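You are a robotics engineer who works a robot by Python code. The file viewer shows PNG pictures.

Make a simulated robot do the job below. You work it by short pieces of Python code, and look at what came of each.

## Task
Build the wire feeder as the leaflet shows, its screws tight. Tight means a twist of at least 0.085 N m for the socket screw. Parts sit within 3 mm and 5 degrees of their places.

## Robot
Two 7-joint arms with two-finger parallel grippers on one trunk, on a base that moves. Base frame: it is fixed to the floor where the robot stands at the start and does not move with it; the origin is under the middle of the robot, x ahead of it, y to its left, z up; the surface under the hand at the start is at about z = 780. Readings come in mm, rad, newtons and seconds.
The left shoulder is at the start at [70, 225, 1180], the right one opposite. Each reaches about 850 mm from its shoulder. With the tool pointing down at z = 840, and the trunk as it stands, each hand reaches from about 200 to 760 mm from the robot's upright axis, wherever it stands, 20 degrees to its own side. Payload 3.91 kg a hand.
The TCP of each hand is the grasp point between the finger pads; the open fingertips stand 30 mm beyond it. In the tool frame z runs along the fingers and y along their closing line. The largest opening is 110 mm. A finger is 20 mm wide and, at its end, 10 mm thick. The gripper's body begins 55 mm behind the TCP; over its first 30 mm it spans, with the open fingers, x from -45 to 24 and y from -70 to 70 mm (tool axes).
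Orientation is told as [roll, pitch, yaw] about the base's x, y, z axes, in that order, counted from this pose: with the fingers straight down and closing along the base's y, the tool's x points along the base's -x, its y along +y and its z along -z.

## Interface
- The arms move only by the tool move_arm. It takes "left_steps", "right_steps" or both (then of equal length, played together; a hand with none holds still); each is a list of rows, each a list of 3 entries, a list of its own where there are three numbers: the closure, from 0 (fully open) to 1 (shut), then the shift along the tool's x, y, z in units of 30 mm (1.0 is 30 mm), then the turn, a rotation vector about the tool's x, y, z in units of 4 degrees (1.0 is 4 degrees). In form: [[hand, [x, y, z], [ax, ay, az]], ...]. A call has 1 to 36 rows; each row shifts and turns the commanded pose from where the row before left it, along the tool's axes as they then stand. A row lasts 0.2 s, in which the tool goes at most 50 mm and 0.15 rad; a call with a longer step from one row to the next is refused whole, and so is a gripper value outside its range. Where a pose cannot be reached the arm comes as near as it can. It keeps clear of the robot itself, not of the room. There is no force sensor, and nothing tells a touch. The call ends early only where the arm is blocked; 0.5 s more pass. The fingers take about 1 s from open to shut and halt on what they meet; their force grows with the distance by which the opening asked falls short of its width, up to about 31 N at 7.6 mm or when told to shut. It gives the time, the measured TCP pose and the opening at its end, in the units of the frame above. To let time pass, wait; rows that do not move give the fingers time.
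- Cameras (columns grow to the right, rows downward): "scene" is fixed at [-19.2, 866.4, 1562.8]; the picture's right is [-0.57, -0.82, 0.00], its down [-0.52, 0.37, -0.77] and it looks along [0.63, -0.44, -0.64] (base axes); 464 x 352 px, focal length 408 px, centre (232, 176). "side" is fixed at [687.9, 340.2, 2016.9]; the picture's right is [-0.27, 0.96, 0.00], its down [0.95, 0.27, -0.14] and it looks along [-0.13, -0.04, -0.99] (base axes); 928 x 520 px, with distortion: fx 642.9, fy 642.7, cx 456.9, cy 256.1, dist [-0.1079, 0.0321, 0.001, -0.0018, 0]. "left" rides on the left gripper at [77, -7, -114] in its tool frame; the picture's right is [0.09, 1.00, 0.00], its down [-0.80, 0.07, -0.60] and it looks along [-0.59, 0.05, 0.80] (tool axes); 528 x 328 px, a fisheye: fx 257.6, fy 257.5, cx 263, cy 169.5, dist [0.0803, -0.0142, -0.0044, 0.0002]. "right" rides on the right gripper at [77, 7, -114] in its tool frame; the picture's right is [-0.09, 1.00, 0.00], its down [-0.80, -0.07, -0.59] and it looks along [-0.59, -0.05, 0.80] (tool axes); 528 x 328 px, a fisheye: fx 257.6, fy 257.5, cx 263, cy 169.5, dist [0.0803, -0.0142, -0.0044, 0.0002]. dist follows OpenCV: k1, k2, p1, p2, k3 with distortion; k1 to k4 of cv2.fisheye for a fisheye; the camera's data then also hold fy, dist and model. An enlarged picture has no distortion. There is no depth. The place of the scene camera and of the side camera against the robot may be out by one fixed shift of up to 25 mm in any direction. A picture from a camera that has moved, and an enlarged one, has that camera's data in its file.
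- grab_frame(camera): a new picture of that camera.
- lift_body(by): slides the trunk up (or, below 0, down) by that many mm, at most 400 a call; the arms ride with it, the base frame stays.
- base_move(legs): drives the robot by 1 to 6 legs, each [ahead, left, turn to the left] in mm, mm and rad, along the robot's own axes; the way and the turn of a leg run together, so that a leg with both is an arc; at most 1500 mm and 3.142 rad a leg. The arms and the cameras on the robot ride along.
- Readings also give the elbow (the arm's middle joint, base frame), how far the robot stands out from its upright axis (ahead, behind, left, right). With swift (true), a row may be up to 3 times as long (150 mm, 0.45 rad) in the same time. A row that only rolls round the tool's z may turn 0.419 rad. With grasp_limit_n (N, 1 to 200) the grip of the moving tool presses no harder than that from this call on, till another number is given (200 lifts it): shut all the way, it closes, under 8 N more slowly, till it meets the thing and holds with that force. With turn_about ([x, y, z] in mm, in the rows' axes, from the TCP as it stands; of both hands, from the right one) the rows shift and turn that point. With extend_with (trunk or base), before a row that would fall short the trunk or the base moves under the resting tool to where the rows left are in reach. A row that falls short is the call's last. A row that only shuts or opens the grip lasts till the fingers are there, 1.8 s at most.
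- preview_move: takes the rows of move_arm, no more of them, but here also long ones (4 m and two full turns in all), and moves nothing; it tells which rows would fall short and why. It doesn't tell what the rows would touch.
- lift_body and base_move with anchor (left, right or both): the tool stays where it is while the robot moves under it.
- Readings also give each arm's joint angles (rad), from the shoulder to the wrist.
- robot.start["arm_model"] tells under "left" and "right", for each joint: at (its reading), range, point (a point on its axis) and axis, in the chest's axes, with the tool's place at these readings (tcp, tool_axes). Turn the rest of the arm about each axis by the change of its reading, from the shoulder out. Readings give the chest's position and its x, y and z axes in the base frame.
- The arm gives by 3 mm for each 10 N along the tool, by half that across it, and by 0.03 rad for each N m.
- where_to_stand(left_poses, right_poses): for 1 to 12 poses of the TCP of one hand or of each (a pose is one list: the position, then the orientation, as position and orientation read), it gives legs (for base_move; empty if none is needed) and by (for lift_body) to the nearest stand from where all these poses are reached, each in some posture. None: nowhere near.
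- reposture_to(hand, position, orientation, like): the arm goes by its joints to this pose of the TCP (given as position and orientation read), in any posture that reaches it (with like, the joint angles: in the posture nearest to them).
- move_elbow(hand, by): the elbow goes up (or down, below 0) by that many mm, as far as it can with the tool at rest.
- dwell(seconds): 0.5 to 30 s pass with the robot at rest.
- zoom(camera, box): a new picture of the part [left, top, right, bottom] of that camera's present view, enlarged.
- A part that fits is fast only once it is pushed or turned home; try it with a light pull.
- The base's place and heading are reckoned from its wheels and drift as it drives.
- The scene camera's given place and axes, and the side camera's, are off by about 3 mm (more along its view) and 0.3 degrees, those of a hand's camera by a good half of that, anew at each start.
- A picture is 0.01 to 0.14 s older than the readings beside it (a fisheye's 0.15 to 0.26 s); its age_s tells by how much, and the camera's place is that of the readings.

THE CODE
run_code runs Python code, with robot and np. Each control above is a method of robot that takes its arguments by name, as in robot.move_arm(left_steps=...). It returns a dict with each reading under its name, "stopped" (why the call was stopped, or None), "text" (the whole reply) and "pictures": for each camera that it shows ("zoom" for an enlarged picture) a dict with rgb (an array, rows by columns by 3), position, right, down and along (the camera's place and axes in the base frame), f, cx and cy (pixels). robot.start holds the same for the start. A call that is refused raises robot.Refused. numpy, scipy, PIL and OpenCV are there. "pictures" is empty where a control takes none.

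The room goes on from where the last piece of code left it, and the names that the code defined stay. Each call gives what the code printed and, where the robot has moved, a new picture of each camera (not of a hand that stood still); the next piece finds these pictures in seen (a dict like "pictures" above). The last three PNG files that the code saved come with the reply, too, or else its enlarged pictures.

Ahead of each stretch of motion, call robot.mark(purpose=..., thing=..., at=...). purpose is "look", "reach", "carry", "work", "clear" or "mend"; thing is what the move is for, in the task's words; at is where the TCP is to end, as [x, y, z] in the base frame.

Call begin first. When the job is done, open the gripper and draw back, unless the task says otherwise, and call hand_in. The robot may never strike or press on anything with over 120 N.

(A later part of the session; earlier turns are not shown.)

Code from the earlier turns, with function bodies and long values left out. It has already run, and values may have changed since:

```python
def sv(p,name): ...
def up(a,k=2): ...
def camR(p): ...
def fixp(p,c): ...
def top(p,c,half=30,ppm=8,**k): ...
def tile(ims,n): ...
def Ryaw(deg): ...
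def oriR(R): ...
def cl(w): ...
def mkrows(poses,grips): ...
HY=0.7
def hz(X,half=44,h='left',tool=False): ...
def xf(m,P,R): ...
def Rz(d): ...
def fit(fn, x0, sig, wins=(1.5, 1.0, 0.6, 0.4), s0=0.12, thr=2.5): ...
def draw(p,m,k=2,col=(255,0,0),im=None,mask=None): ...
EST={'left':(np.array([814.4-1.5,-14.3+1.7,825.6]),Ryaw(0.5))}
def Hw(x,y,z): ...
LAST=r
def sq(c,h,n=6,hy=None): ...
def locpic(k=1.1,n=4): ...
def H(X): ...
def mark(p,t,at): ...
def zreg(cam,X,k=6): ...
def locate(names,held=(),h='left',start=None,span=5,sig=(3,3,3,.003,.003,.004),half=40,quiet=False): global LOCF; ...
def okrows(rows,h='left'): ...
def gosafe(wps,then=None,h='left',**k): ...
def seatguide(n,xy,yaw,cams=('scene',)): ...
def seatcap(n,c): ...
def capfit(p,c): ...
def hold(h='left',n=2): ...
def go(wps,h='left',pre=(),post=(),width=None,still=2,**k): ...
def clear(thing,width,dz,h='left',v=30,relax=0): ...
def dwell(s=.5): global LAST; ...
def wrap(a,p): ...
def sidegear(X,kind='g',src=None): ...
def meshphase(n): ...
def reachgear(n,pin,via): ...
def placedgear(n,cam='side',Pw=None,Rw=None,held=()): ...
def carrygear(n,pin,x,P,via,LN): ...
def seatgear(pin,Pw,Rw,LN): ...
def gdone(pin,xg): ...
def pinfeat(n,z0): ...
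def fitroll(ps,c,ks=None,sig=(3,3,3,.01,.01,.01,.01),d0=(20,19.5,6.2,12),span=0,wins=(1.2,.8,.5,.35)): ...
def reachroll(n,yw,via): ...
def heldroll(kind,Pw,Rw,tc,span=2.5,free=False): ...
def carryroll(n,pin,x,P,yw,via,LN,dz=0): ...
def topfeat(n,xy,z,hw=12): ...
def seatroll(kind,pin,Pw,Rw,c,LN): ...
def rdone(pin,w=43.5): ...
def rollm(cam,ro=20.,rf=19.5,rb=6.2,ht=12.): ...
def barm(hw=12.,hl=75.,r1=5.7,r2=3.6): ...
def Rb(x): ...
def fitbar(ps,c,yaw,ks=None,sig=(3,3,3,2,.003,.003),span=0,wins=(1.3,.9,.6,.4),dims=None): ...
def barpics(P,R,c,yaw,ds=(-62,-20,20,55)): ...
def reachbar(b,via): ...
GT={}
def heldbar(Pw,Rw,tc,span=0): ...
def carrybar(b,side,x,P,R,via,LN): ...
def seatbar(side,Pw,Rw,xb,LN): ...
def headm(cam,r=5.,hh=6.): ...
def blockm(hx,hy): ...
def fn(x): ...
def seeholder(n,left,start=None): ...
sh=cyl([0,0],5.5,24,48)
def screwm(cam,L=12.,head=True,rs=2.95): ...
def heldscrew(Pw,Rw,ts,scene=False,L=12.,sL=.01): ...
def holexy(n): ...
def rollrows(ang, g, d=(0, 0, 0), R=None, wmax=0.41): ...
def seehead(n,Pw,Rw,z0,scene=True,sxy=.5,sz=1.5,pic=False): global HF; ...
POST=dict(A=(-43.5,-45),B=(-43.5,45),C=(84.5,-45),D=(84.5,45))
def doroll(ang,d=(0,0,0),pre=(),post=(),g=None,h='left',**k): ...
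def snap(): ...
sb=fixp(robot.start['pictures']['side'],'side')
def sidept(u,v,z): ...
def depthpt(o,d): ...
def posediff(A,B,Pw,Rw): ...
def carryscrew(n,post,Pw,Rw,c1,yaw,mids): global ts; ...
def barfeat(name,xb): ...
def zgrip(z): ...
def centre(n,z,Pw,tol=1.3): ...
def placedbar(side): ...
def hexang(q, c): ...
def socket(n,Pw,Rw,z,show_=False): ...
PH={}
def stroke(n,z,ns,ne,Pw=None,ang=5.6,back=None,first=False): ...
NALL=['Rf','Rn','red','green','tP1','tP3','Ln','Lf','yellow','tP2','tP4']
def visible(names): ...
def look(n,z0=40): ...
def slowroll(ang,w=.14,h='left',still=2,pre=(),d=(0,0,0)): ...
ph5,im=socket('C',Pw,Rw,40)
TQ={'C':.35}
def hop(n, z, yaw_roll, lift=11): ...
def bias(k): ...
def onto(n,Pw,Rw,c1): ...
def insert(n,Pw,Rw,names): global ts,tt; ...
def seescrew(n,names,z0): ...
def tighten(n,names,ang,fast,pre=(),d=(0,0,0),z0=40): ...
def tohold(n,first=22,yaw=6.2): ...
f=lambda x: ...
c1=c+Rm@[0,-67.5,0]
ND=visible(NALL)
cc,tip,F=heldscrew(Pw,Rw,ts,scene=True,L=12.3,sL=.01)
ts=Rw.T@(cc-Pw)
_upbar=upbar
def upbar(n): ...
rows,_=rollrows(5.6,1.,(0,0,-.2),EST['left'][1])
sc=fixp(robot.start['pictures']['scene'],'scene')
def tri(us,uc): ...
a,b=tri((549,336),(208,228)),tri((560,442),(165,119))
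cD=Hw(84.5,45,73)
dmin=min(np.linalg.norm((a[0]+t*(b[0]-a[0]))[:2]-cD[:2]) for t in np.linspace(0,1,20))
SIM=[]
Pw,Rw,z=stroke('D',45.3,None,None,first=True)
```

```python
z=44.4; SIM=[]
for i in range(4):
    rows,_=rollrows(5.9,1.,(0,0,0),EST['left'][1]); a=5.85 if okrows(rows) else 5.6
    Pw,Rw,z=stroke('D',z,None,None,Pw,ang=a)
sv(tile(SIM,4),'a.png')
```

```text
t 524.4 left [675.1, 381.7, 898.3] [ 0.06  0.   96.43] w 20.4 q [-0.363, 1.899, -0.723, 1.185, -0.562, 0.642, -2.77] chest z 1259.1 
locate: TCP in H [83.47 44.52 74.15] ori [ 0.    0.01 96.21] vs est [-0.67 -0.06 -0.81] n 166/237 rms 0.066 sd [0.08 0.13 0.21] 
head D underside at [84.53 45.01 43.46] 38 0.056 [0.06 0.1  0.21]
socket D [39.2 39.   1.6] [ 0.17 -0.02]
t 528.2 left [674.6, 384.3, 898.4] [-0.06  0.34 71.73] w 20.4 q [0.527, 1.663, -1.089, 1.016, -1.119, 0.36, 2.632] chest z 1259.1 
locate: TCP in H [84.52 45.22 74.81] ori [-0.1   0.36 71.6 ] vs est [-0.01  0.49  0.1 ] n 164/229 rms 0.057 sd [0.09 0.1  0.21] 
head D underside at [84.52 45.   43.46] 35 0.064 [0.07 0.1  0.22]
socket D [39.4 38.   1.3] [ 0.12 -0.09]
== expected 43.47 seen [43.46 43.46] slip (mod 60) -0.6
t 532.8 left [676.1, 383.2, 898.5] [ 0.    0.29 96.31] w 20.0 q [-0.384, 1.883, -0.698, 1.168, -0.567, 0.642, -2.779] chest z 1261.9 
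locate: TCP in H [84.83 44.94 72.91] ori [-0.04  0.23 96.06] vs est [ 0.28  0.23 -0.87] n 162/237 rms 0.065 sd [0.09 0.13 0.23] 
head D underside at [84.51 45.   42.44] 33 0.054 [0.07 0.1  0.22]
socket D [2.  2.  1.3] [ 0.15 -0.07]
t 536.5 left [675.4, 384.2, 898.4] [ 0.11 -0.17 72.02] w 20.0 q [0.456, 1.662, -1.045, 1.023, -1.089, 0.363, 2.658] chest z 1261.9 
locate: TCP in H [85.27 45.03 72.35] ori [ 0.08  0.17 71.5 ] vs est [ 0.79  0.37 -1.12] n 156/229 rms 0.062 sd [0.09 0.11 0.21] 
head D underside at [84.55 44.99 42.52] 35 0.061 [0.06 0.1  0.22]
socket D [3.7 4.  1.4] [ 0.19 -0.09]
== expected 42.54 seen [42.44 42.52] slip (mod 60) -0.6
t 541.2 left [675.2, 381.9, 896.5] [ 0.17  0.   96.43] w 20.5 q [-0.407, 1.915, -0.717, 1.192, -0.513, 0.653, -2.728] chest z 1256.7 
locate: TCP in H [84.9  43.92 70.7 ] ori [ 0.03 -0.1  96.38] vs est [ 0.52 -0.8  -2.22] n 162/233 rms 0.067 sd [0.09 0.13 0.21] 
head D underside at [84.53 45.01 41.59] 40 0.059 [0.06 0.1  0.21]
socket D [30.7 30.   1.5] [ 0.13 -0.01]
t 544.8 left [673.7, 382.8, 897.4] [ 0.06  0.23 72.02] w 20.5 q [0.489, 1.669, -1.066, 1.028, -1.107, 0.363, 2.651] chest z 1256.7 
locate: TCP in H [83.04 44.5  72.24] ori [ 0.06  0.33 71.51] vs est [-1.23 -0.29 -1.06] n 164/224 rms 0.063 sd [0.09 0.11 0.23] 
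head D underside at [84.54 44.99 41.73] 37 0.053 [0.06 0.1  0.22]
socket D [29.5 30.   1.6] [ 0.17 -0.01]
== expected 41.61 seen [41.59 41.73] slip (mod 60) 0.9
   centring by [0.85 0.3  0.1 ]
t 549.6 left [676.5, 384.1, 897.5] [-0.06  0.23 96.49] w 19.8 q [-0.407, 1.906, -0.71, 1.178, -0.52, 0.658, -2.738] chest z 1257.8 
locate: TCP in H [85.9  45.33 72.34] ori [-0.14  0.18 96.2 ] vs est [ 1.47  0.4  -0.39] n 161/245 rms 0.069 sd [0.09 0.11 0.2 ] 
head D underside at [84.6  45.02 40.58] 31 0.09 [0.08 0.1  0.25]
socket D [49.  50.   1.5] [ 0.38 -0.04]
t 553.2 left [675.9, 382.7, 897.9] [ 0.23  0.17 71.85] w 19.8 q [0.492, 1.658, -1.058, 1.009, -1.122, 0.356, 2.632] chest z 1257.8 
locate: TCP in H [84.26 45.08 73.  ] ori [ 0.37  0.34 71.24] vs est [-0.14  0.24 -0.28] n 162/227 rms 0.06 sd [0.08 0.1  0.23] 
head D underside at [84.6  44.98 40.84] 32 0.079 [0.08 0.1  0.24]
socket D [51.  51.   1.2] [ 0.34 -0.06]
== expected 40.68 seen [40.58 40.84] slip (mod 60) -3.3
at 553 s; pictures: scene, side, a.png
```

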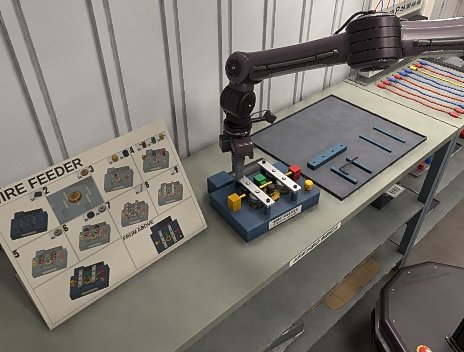

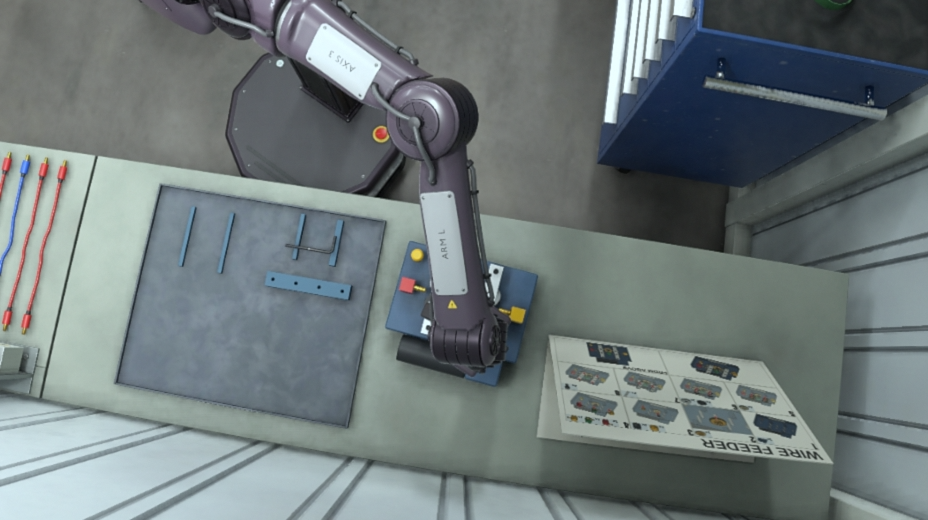

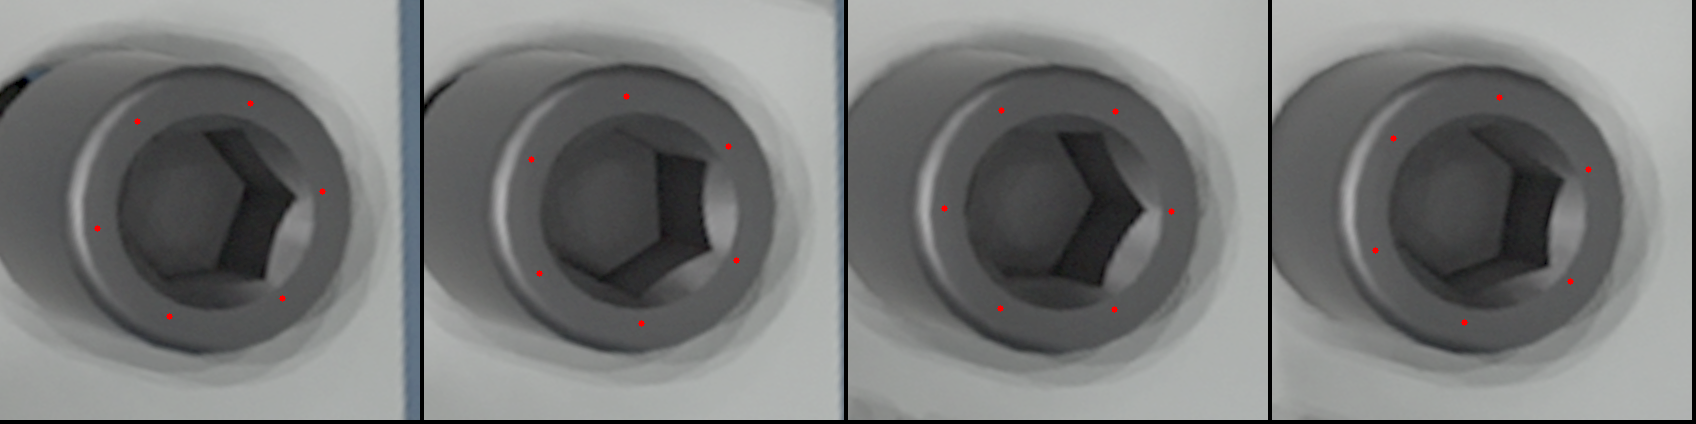

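```python
SIM=[]; rows,_=rollrows(5.9,1.,(0,0,0),EST['left'][1]); assert okrows(rows)
pre=centre('D',40.7,Pw)
Pw,Rw,tq=tighten('D',None,5.9,4.4,pre,d=Hw(*POST['D'],72)-bias('e')-EST['left'][0]); print(LAST['text'].split('\n')[11])
sv(tile(SIM,2),'a.png')
```

```text
t 559.6 left [676.4, 382.2, 897.6] [-0.17  0.23 93.39] w 8.5 q [-0.456, 1.944, -0.74, 1.203, -0.415, 0.675, -2.712] chest z 1257.4 
locate: TCP in H [84.65 44.28 73.45] ori [-0.41  0.17 93.53] vs est [ 0.4  -0.61  0.52] n 173/228 rms 0.073 sd [0.09 0.12 0.22] 
socket D [14.6 16.   1.1] [0.26 0.21]
t 560.6 left [675.3, 382.4, 896.6] [-0.11  0.34 93.62] w 20.5 q [-0.456, 1.943, -0.738, 1.204, -0.417, 0.674, -2.707] chest z 1257.3 
hand moved (tool axes) [0.27 0.8  2.11] mm [-0.104  0.158  0.122] deg; n 94 med px 0.58 sd 0.0071 => twist 0.071 N m
locate: TCP in H [83.7  44.3  70.58] ori [-0.13  0.3  93.44] vs est [-0.55 -0.6  -2.35] n 155/232 rms 0.064 sd [0.08 0.13 0.21] 
head D underside at [84.53 45.02 40.27] 36 0.066 [0.06 0.1  0.22]
socket D [15.9 16.   1.2] [0.1  0.16]
== twist 0.071 (landmarks 0.051), width 8.5, slip mod 60 3.0, head 40.27
left joints allow a turn about the tool's z of: [1.047, -6.283]
at 561 s; pictures: scene, left, side, a.png
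```

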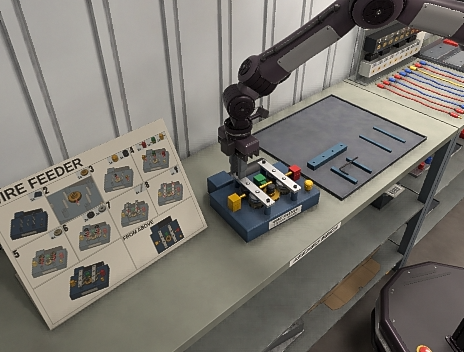

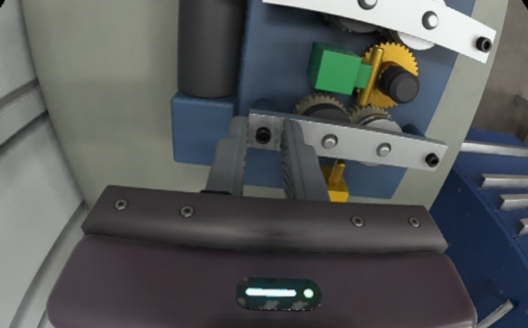

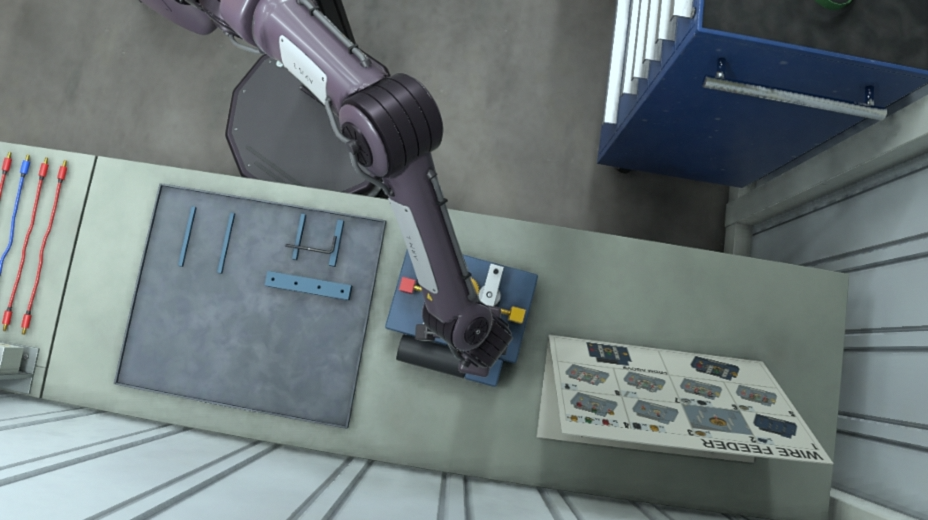

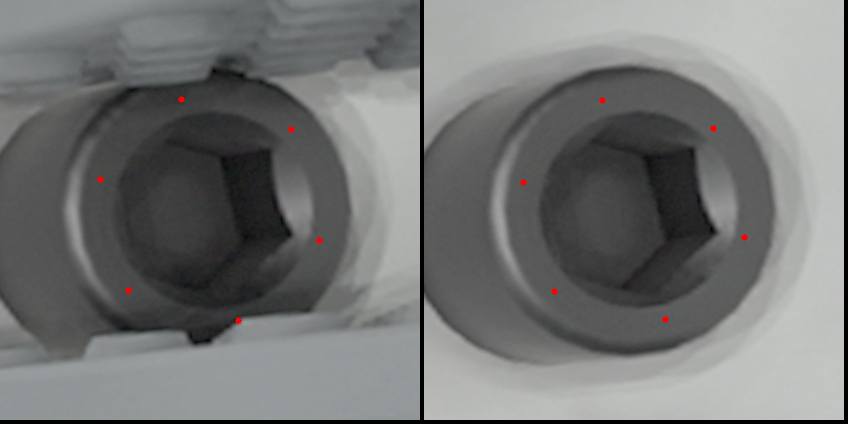

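```python
P,R=EST['left']; d=(Hw(*POST['D'],72.2)-Pw)*.7; print(d.round(2))
rows,_=rollrows(.6,1.,(0,0,0),R); assert okrows(rows)
pre=mkrows([(P,R),(P+d,R)],[cl(17)]); EST['left']=(P+d,R)
SIM=[]; Pw,Rw,tq=tighten('D',None,.56,0,pre); print('socket against hand',(PH['D']-np.degrees(oriR(Rw))[2])%60); sv(tile(SIM,2),'a.png')
```

```text
[0.55 0.5  1.13]
t 562.6 left [674.3, 384.0, 897.6] [ 0.06  0.23 61.88] w 8.0 q [-0.773, 2.096, -0.829, 1.222, 0.133, 0.714, -2.845] chest z 1257.8 
locate: TCP in H [84.63 45.35 72.81] ori [-0.18  0.12 62.75] vs est [-0.18 -0.04 -1.25] n 163/218 rms 0.059 sd [0.07 0.09 0.26] 
socket D [13.6 14.   1.6] [-0.02 -0.01]
t 563.4 left [675.5, 384.5, 896.8] [ 0.    0.23 61.82] w 20.0 q [-0.777, 2.094, -0.826, 1.218, 0.131, 0.716, -2.848] chest z 1257.9 
hand moved (tool axes) [-0.19 -0.11 -0.12] mm [-0.212  0.231  1.13 ] deg; n 106 med px 0.84 sd 0.0066 => twist 0.657 N m
locate: TCP in H [84.55 45.46 73.2 ] ori [-0.21  0.27 61.62] vs est [-0.27  0.07 -0.86] n 181/228 rms 0.058 sd [0.07 0.09 0.21] 
head D underside at [84.52 45.   40.1 ] 41 0.063 [0.07 0.09 0.21]
socket D [13.2 12.   1.7] [0.07 0.03]
== twist 0.657 (landmarks 0.659), width 8.0, slip mod 60 29.4, head 40.10
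socket against hand 11.573034824557581
at 563 s; pictures: scene, left, side, a.png
```

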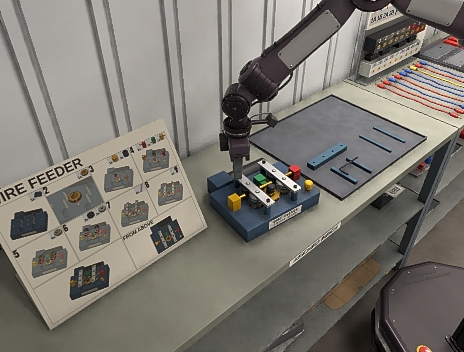

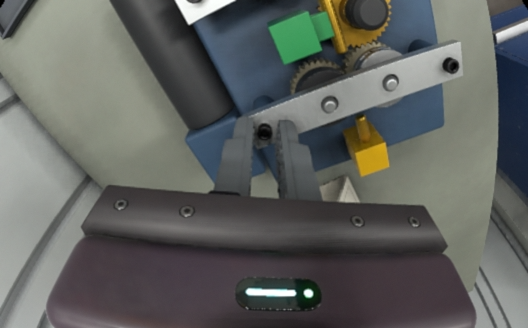

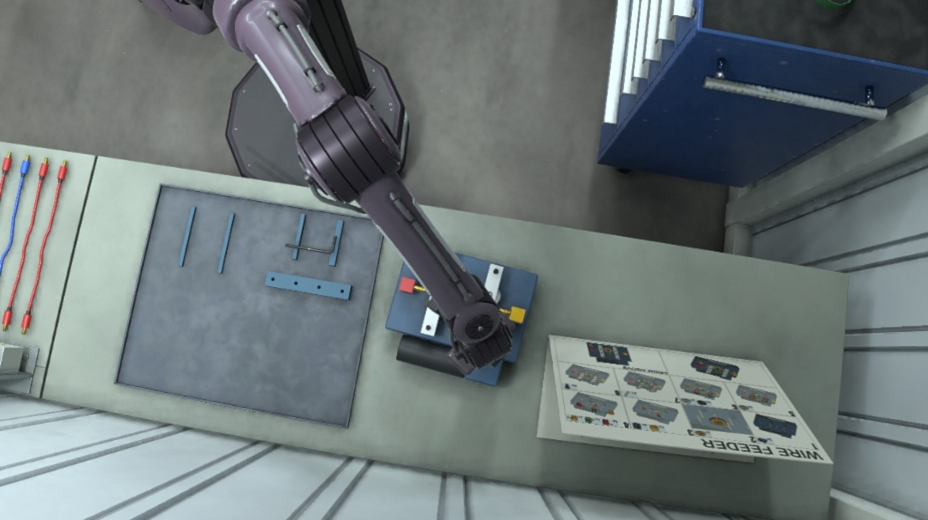

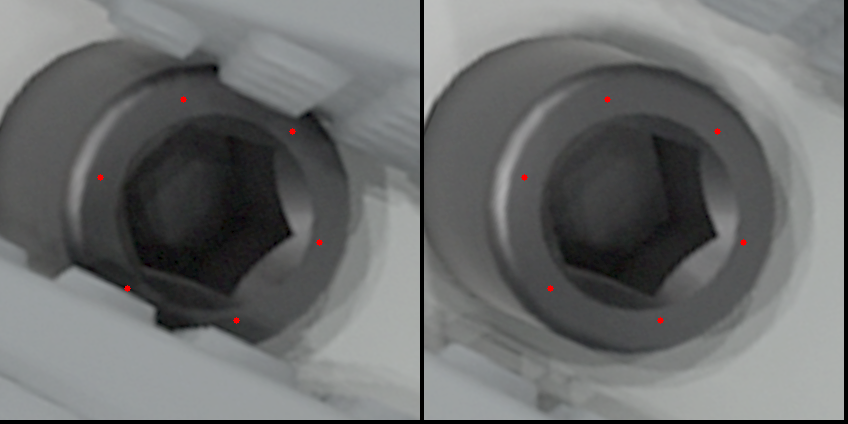

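```python
TQ['D']=.65
P,R=EST['left']; y0=np.degrees(oriR(R))[2]; end=np.array([490.,190.,1010.]); mark('clear','socket screw',end)
gosafe([(P+[0,0,45],Ryaw(y0+8)),(end,Ryaw(y0+65))],width=110,gspan=(.25,1),blend=18,still=3)
a=zreg('scene',Hw(20,0,25),4); b=zreg('side',Hw(20,0,25),4)
sv(up(a['rgb'],3),'a.png'); sv(top(b,Hw(25,0,35),(140,115),5,marks=False),'b.png')
```

```text
t 566.6 left [489.7, 189.0, 1009.7] [  0.17  -0.11 126.51] w 109.6 q [0.572, 2.571, -1.295, 2.393, -0.731, 0.274, -2.086] chest z 1266.0 
   reading-est [-0.3 -1.  -0.3] [-0.01  0.21 -0.36]
at 567 s; pictures: scene, left, side, a.png, b.png
```

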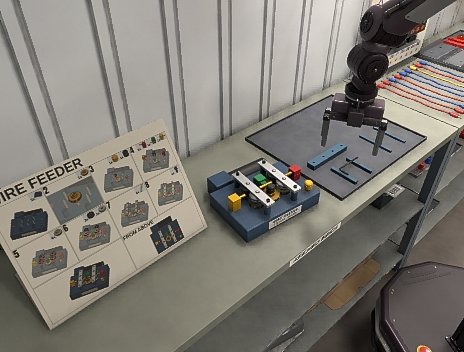

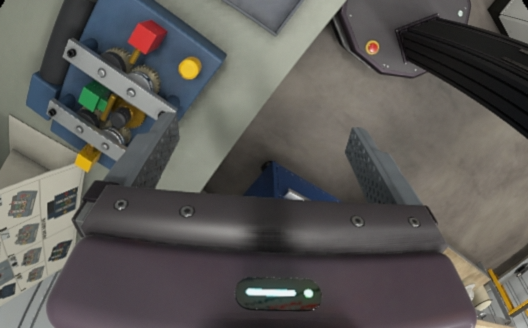

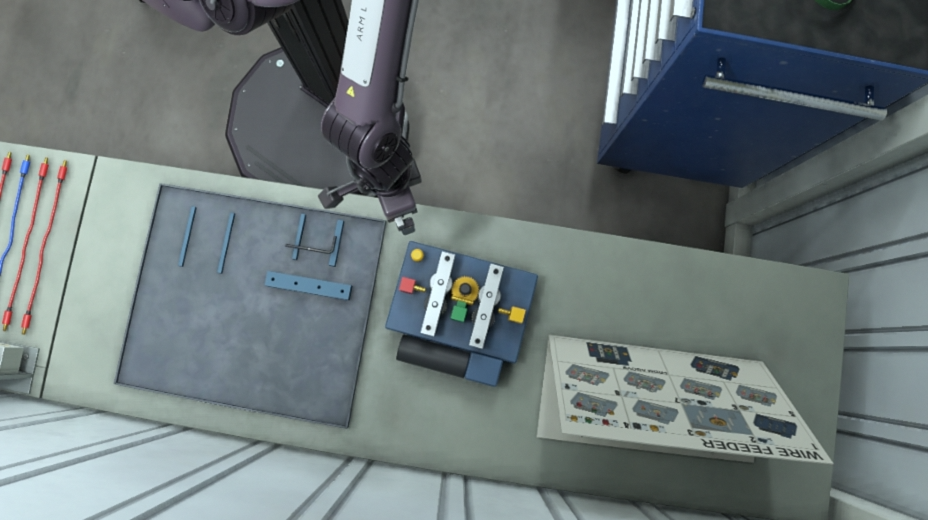

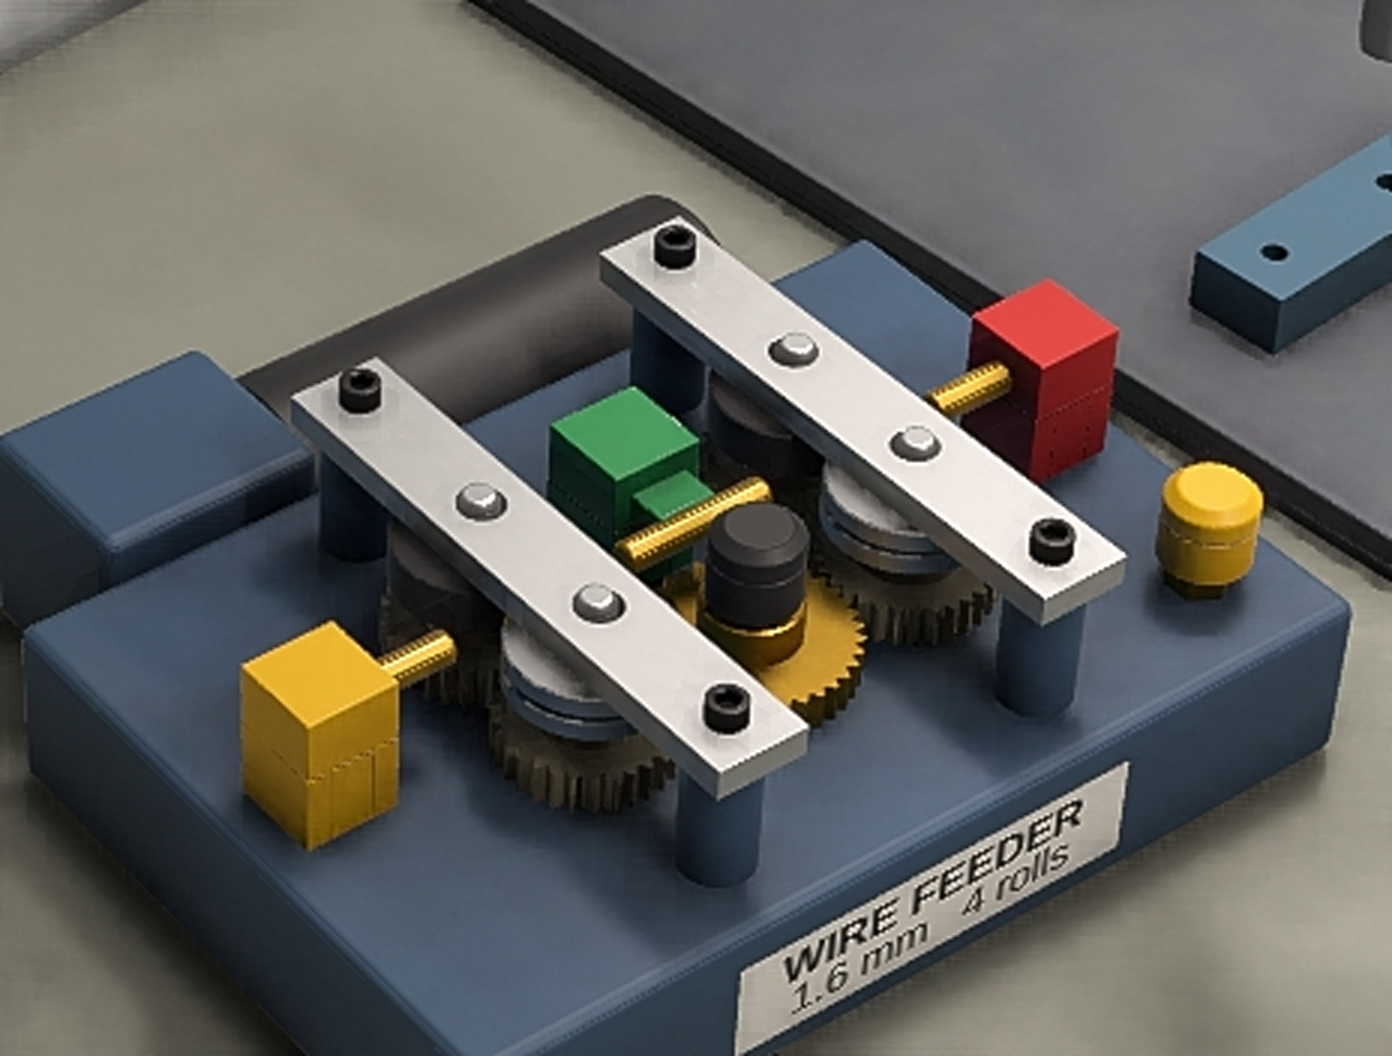

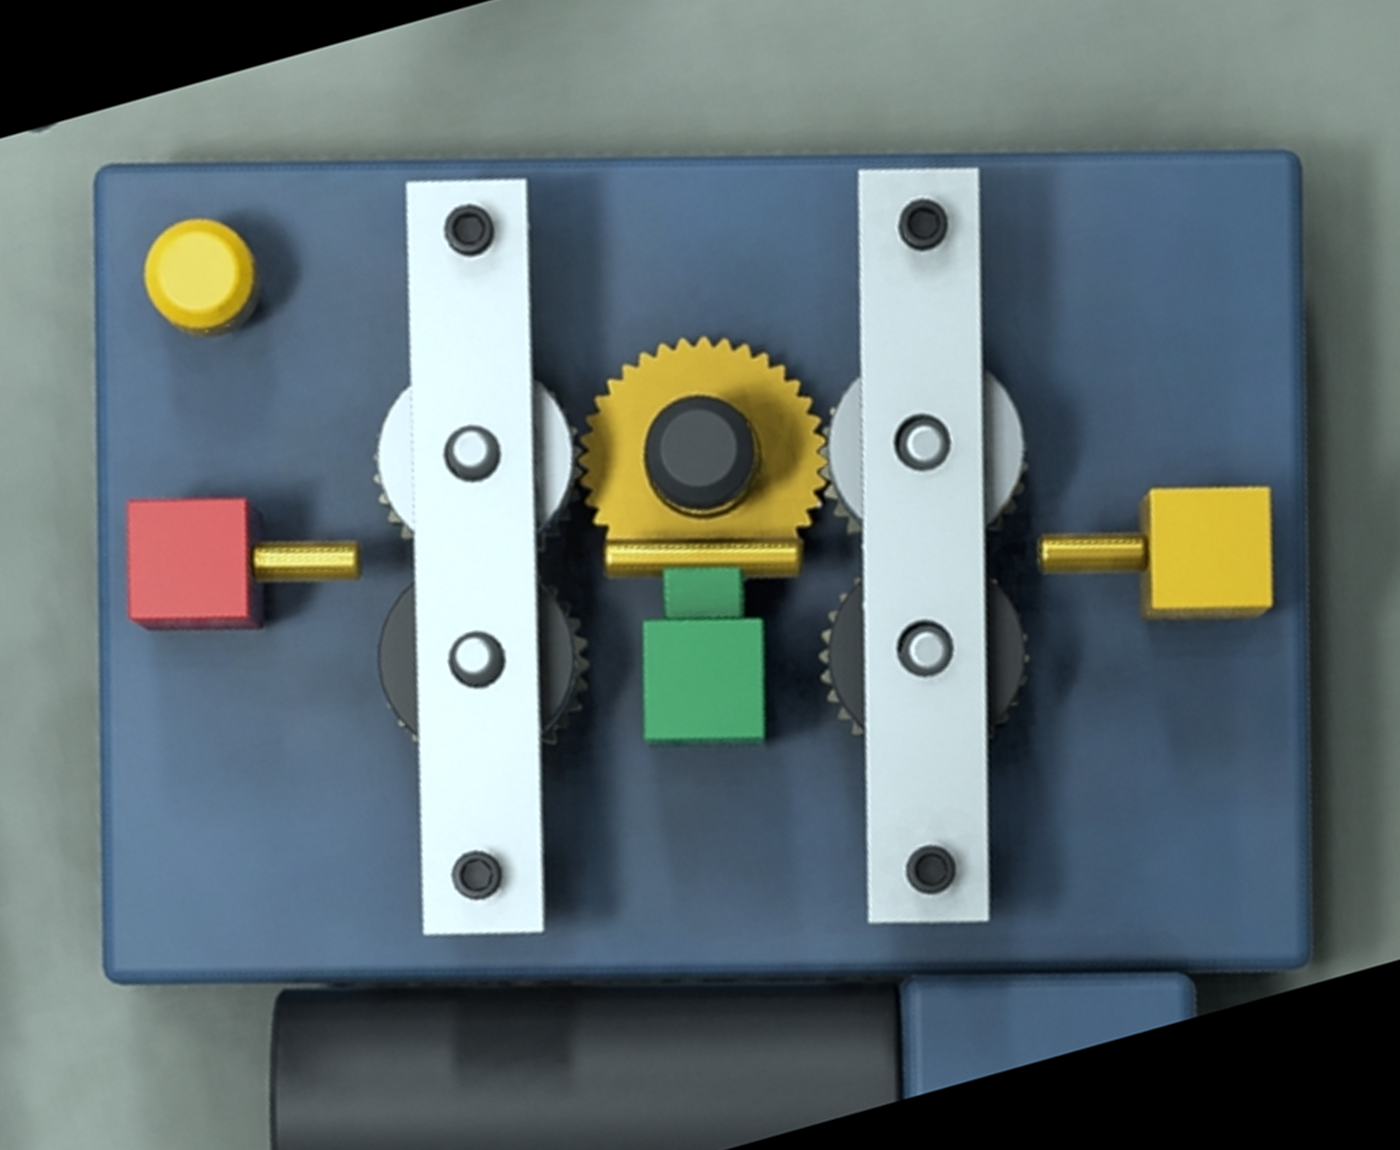

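```python
for n in 'ABCD': seehead(n,None,None,40,sxy=.1)
placedbar(-1); placedbar(1)
for n in('red','green','yellow'):
    c=Hw(*GT[n][0]); ps=[zreg('side',c),zreg('scene',c)]
    x,info=fit(lambda x:[(p,xf(sq([0,0,0],12,14),c+x[:3],Rz(HY+GT[n][1]+x[3])),None) for p in ps],[0,0,0,0],[1,1,1,1],wins=(1,.7,.5)); print(n,H(c+x[:3]).round(2),'yaw',round(GT[n][1]+x[3],2),info['n'])
ims=[]
for n in 'ABCD':
    c=Hw(*POST[n],46); q=zreg('side',c); ph=hexang(q,c); print(n,'socket now',round(ph[0],1),'at release',round(PH[n],1) if n!='C' else round(ph5,1)); ims.append((255*(top(q,c,7,25,marks=False)/255.)**.55).astype(np.uint8))
sv(tile(ims,4),'a.png')
now=robot.grab_frame(camera='side')['pictures']['side']['rgb']; n2=robot.grab_frame(camera='scene')['pictures']['scene']['rgb']
sv(tile([robot.start['pictures']['side']['rgb'],now,up(robot.start['pictures']['scene']['rgb'],2),up(n2,2)],2),'b.png')
```

```text
head A underside at [-43.49 -45.    39.92] 46 0.095 [0.09 0.09 0.12]
head B underside at [-43.49  45.01  39.85] 45 0.091 [0.09 0.09 0.14]
head C underside at [ 84.49 -45.01  39.84] 46 0.1 [0.09 0.09 0.13]
head D underside at [84.5  45.   39.76] 44 0.101 [0.09 0.09 0.13]
placed bar [ 21.21 -44.77  40.05] 0.67 423 0.104
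placed bar [20.09 44.64 40.15] 0.1 428 0.109
red [  20.3  -102.44   35.47] yaw 0.29 87
green [45.61  0.38 35.4 ] yaw -0.04 100
yellow [ 20.88 102.28  35.03] yaw 0.38 99
A socket now 2.9 at release 34.6
B socket now 31.6 at release 15.1
C socket now 40.9 at release 44.2
D socket now 50.2 at release 13.2
at 567 s; pictures: a.png, b.png
```

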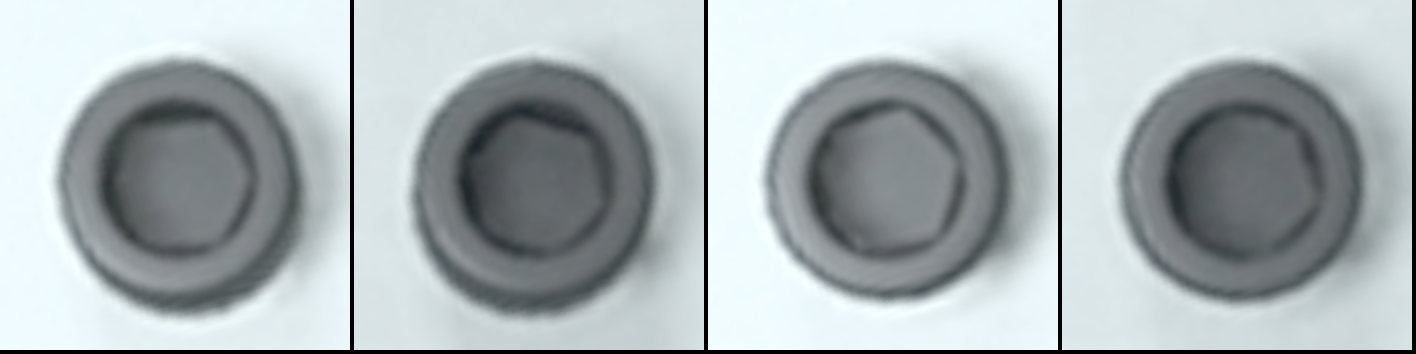

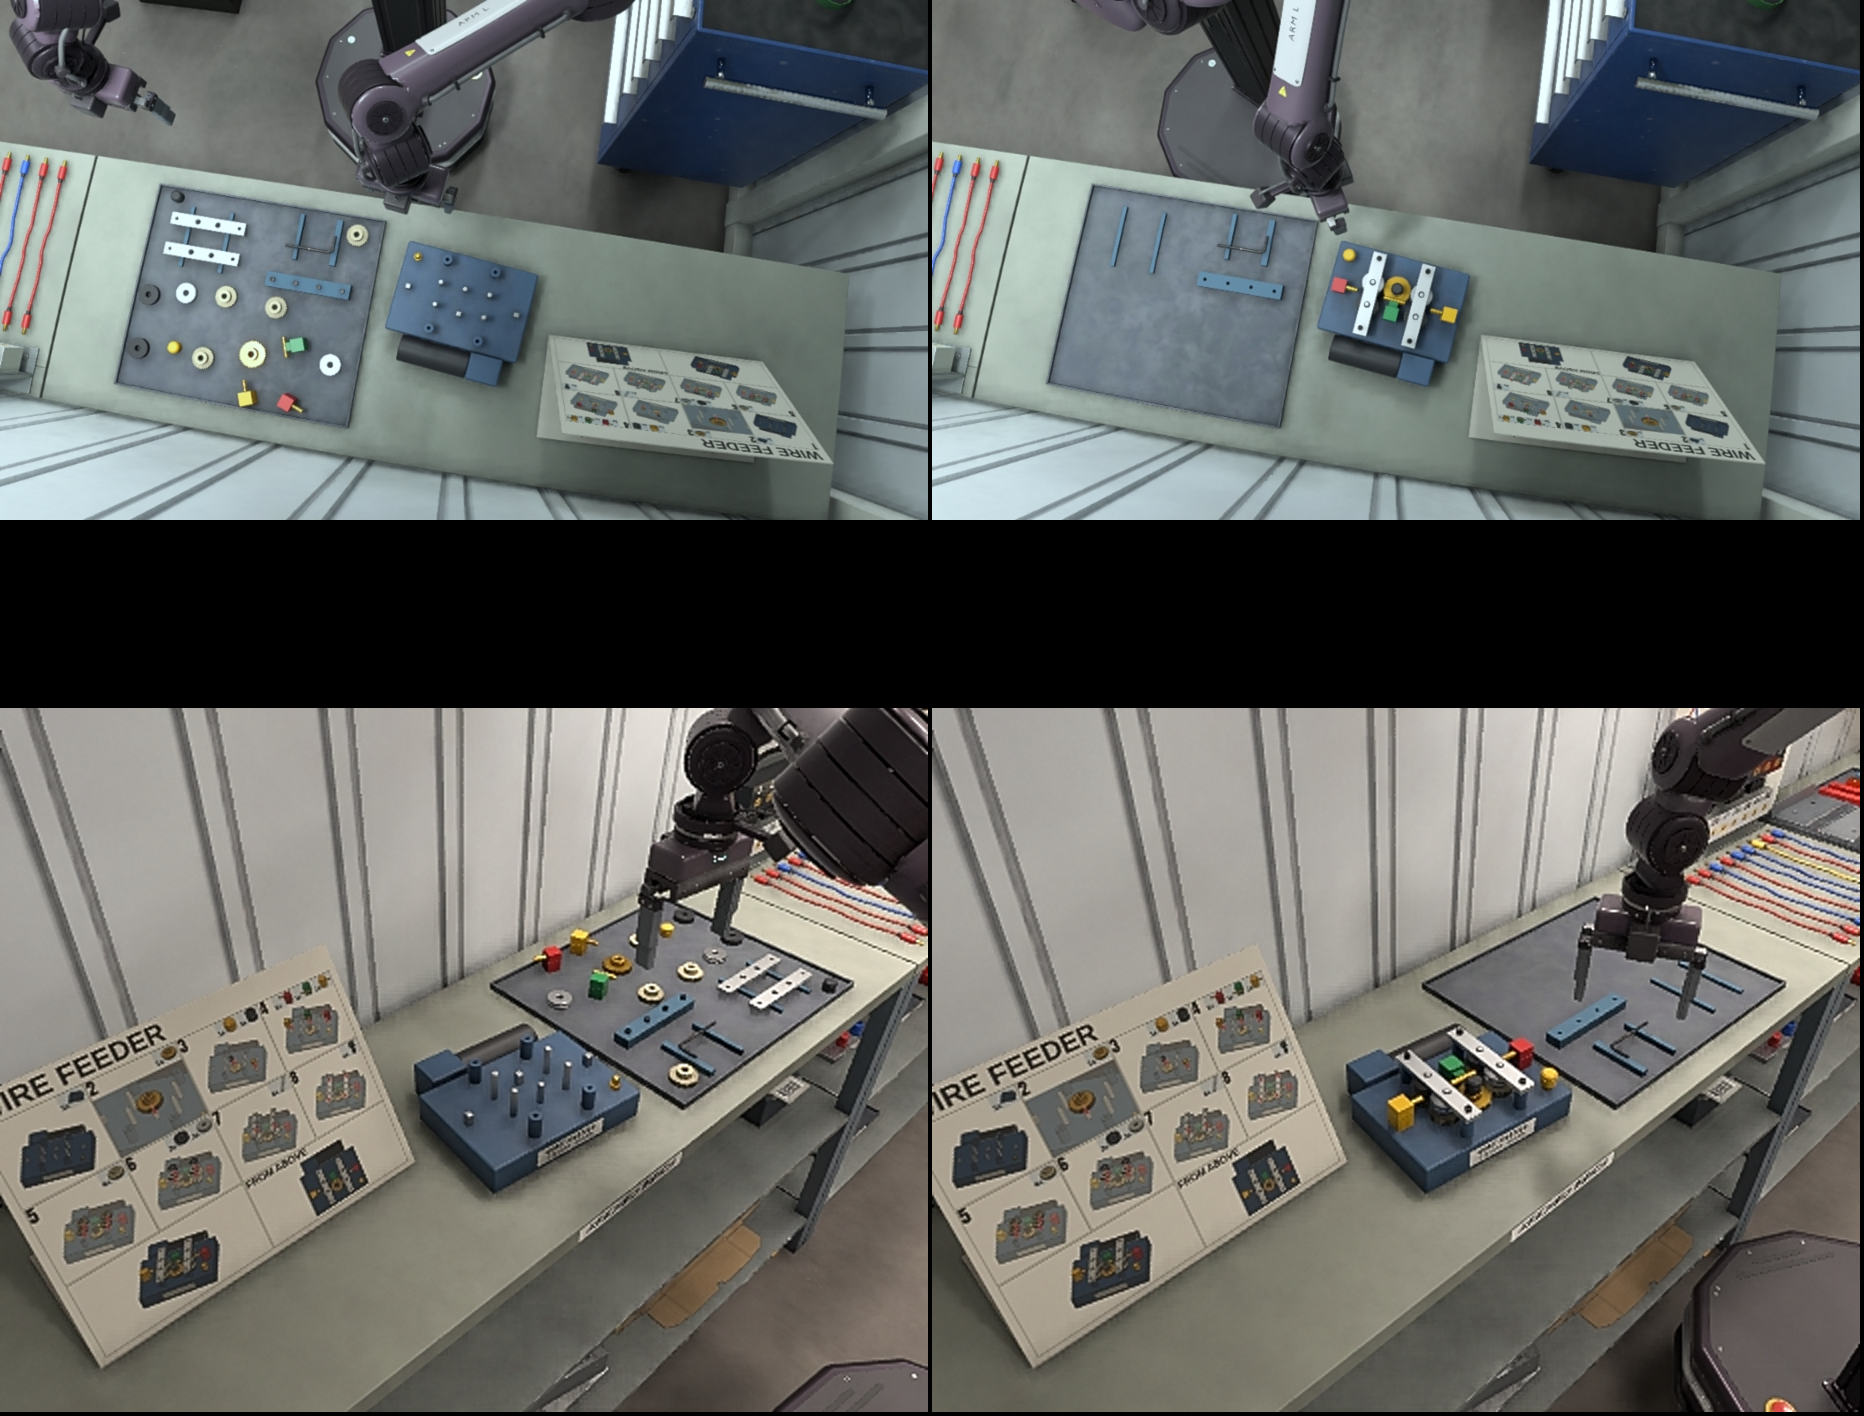

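Request:
hand_in()

```text
Handed in.
```

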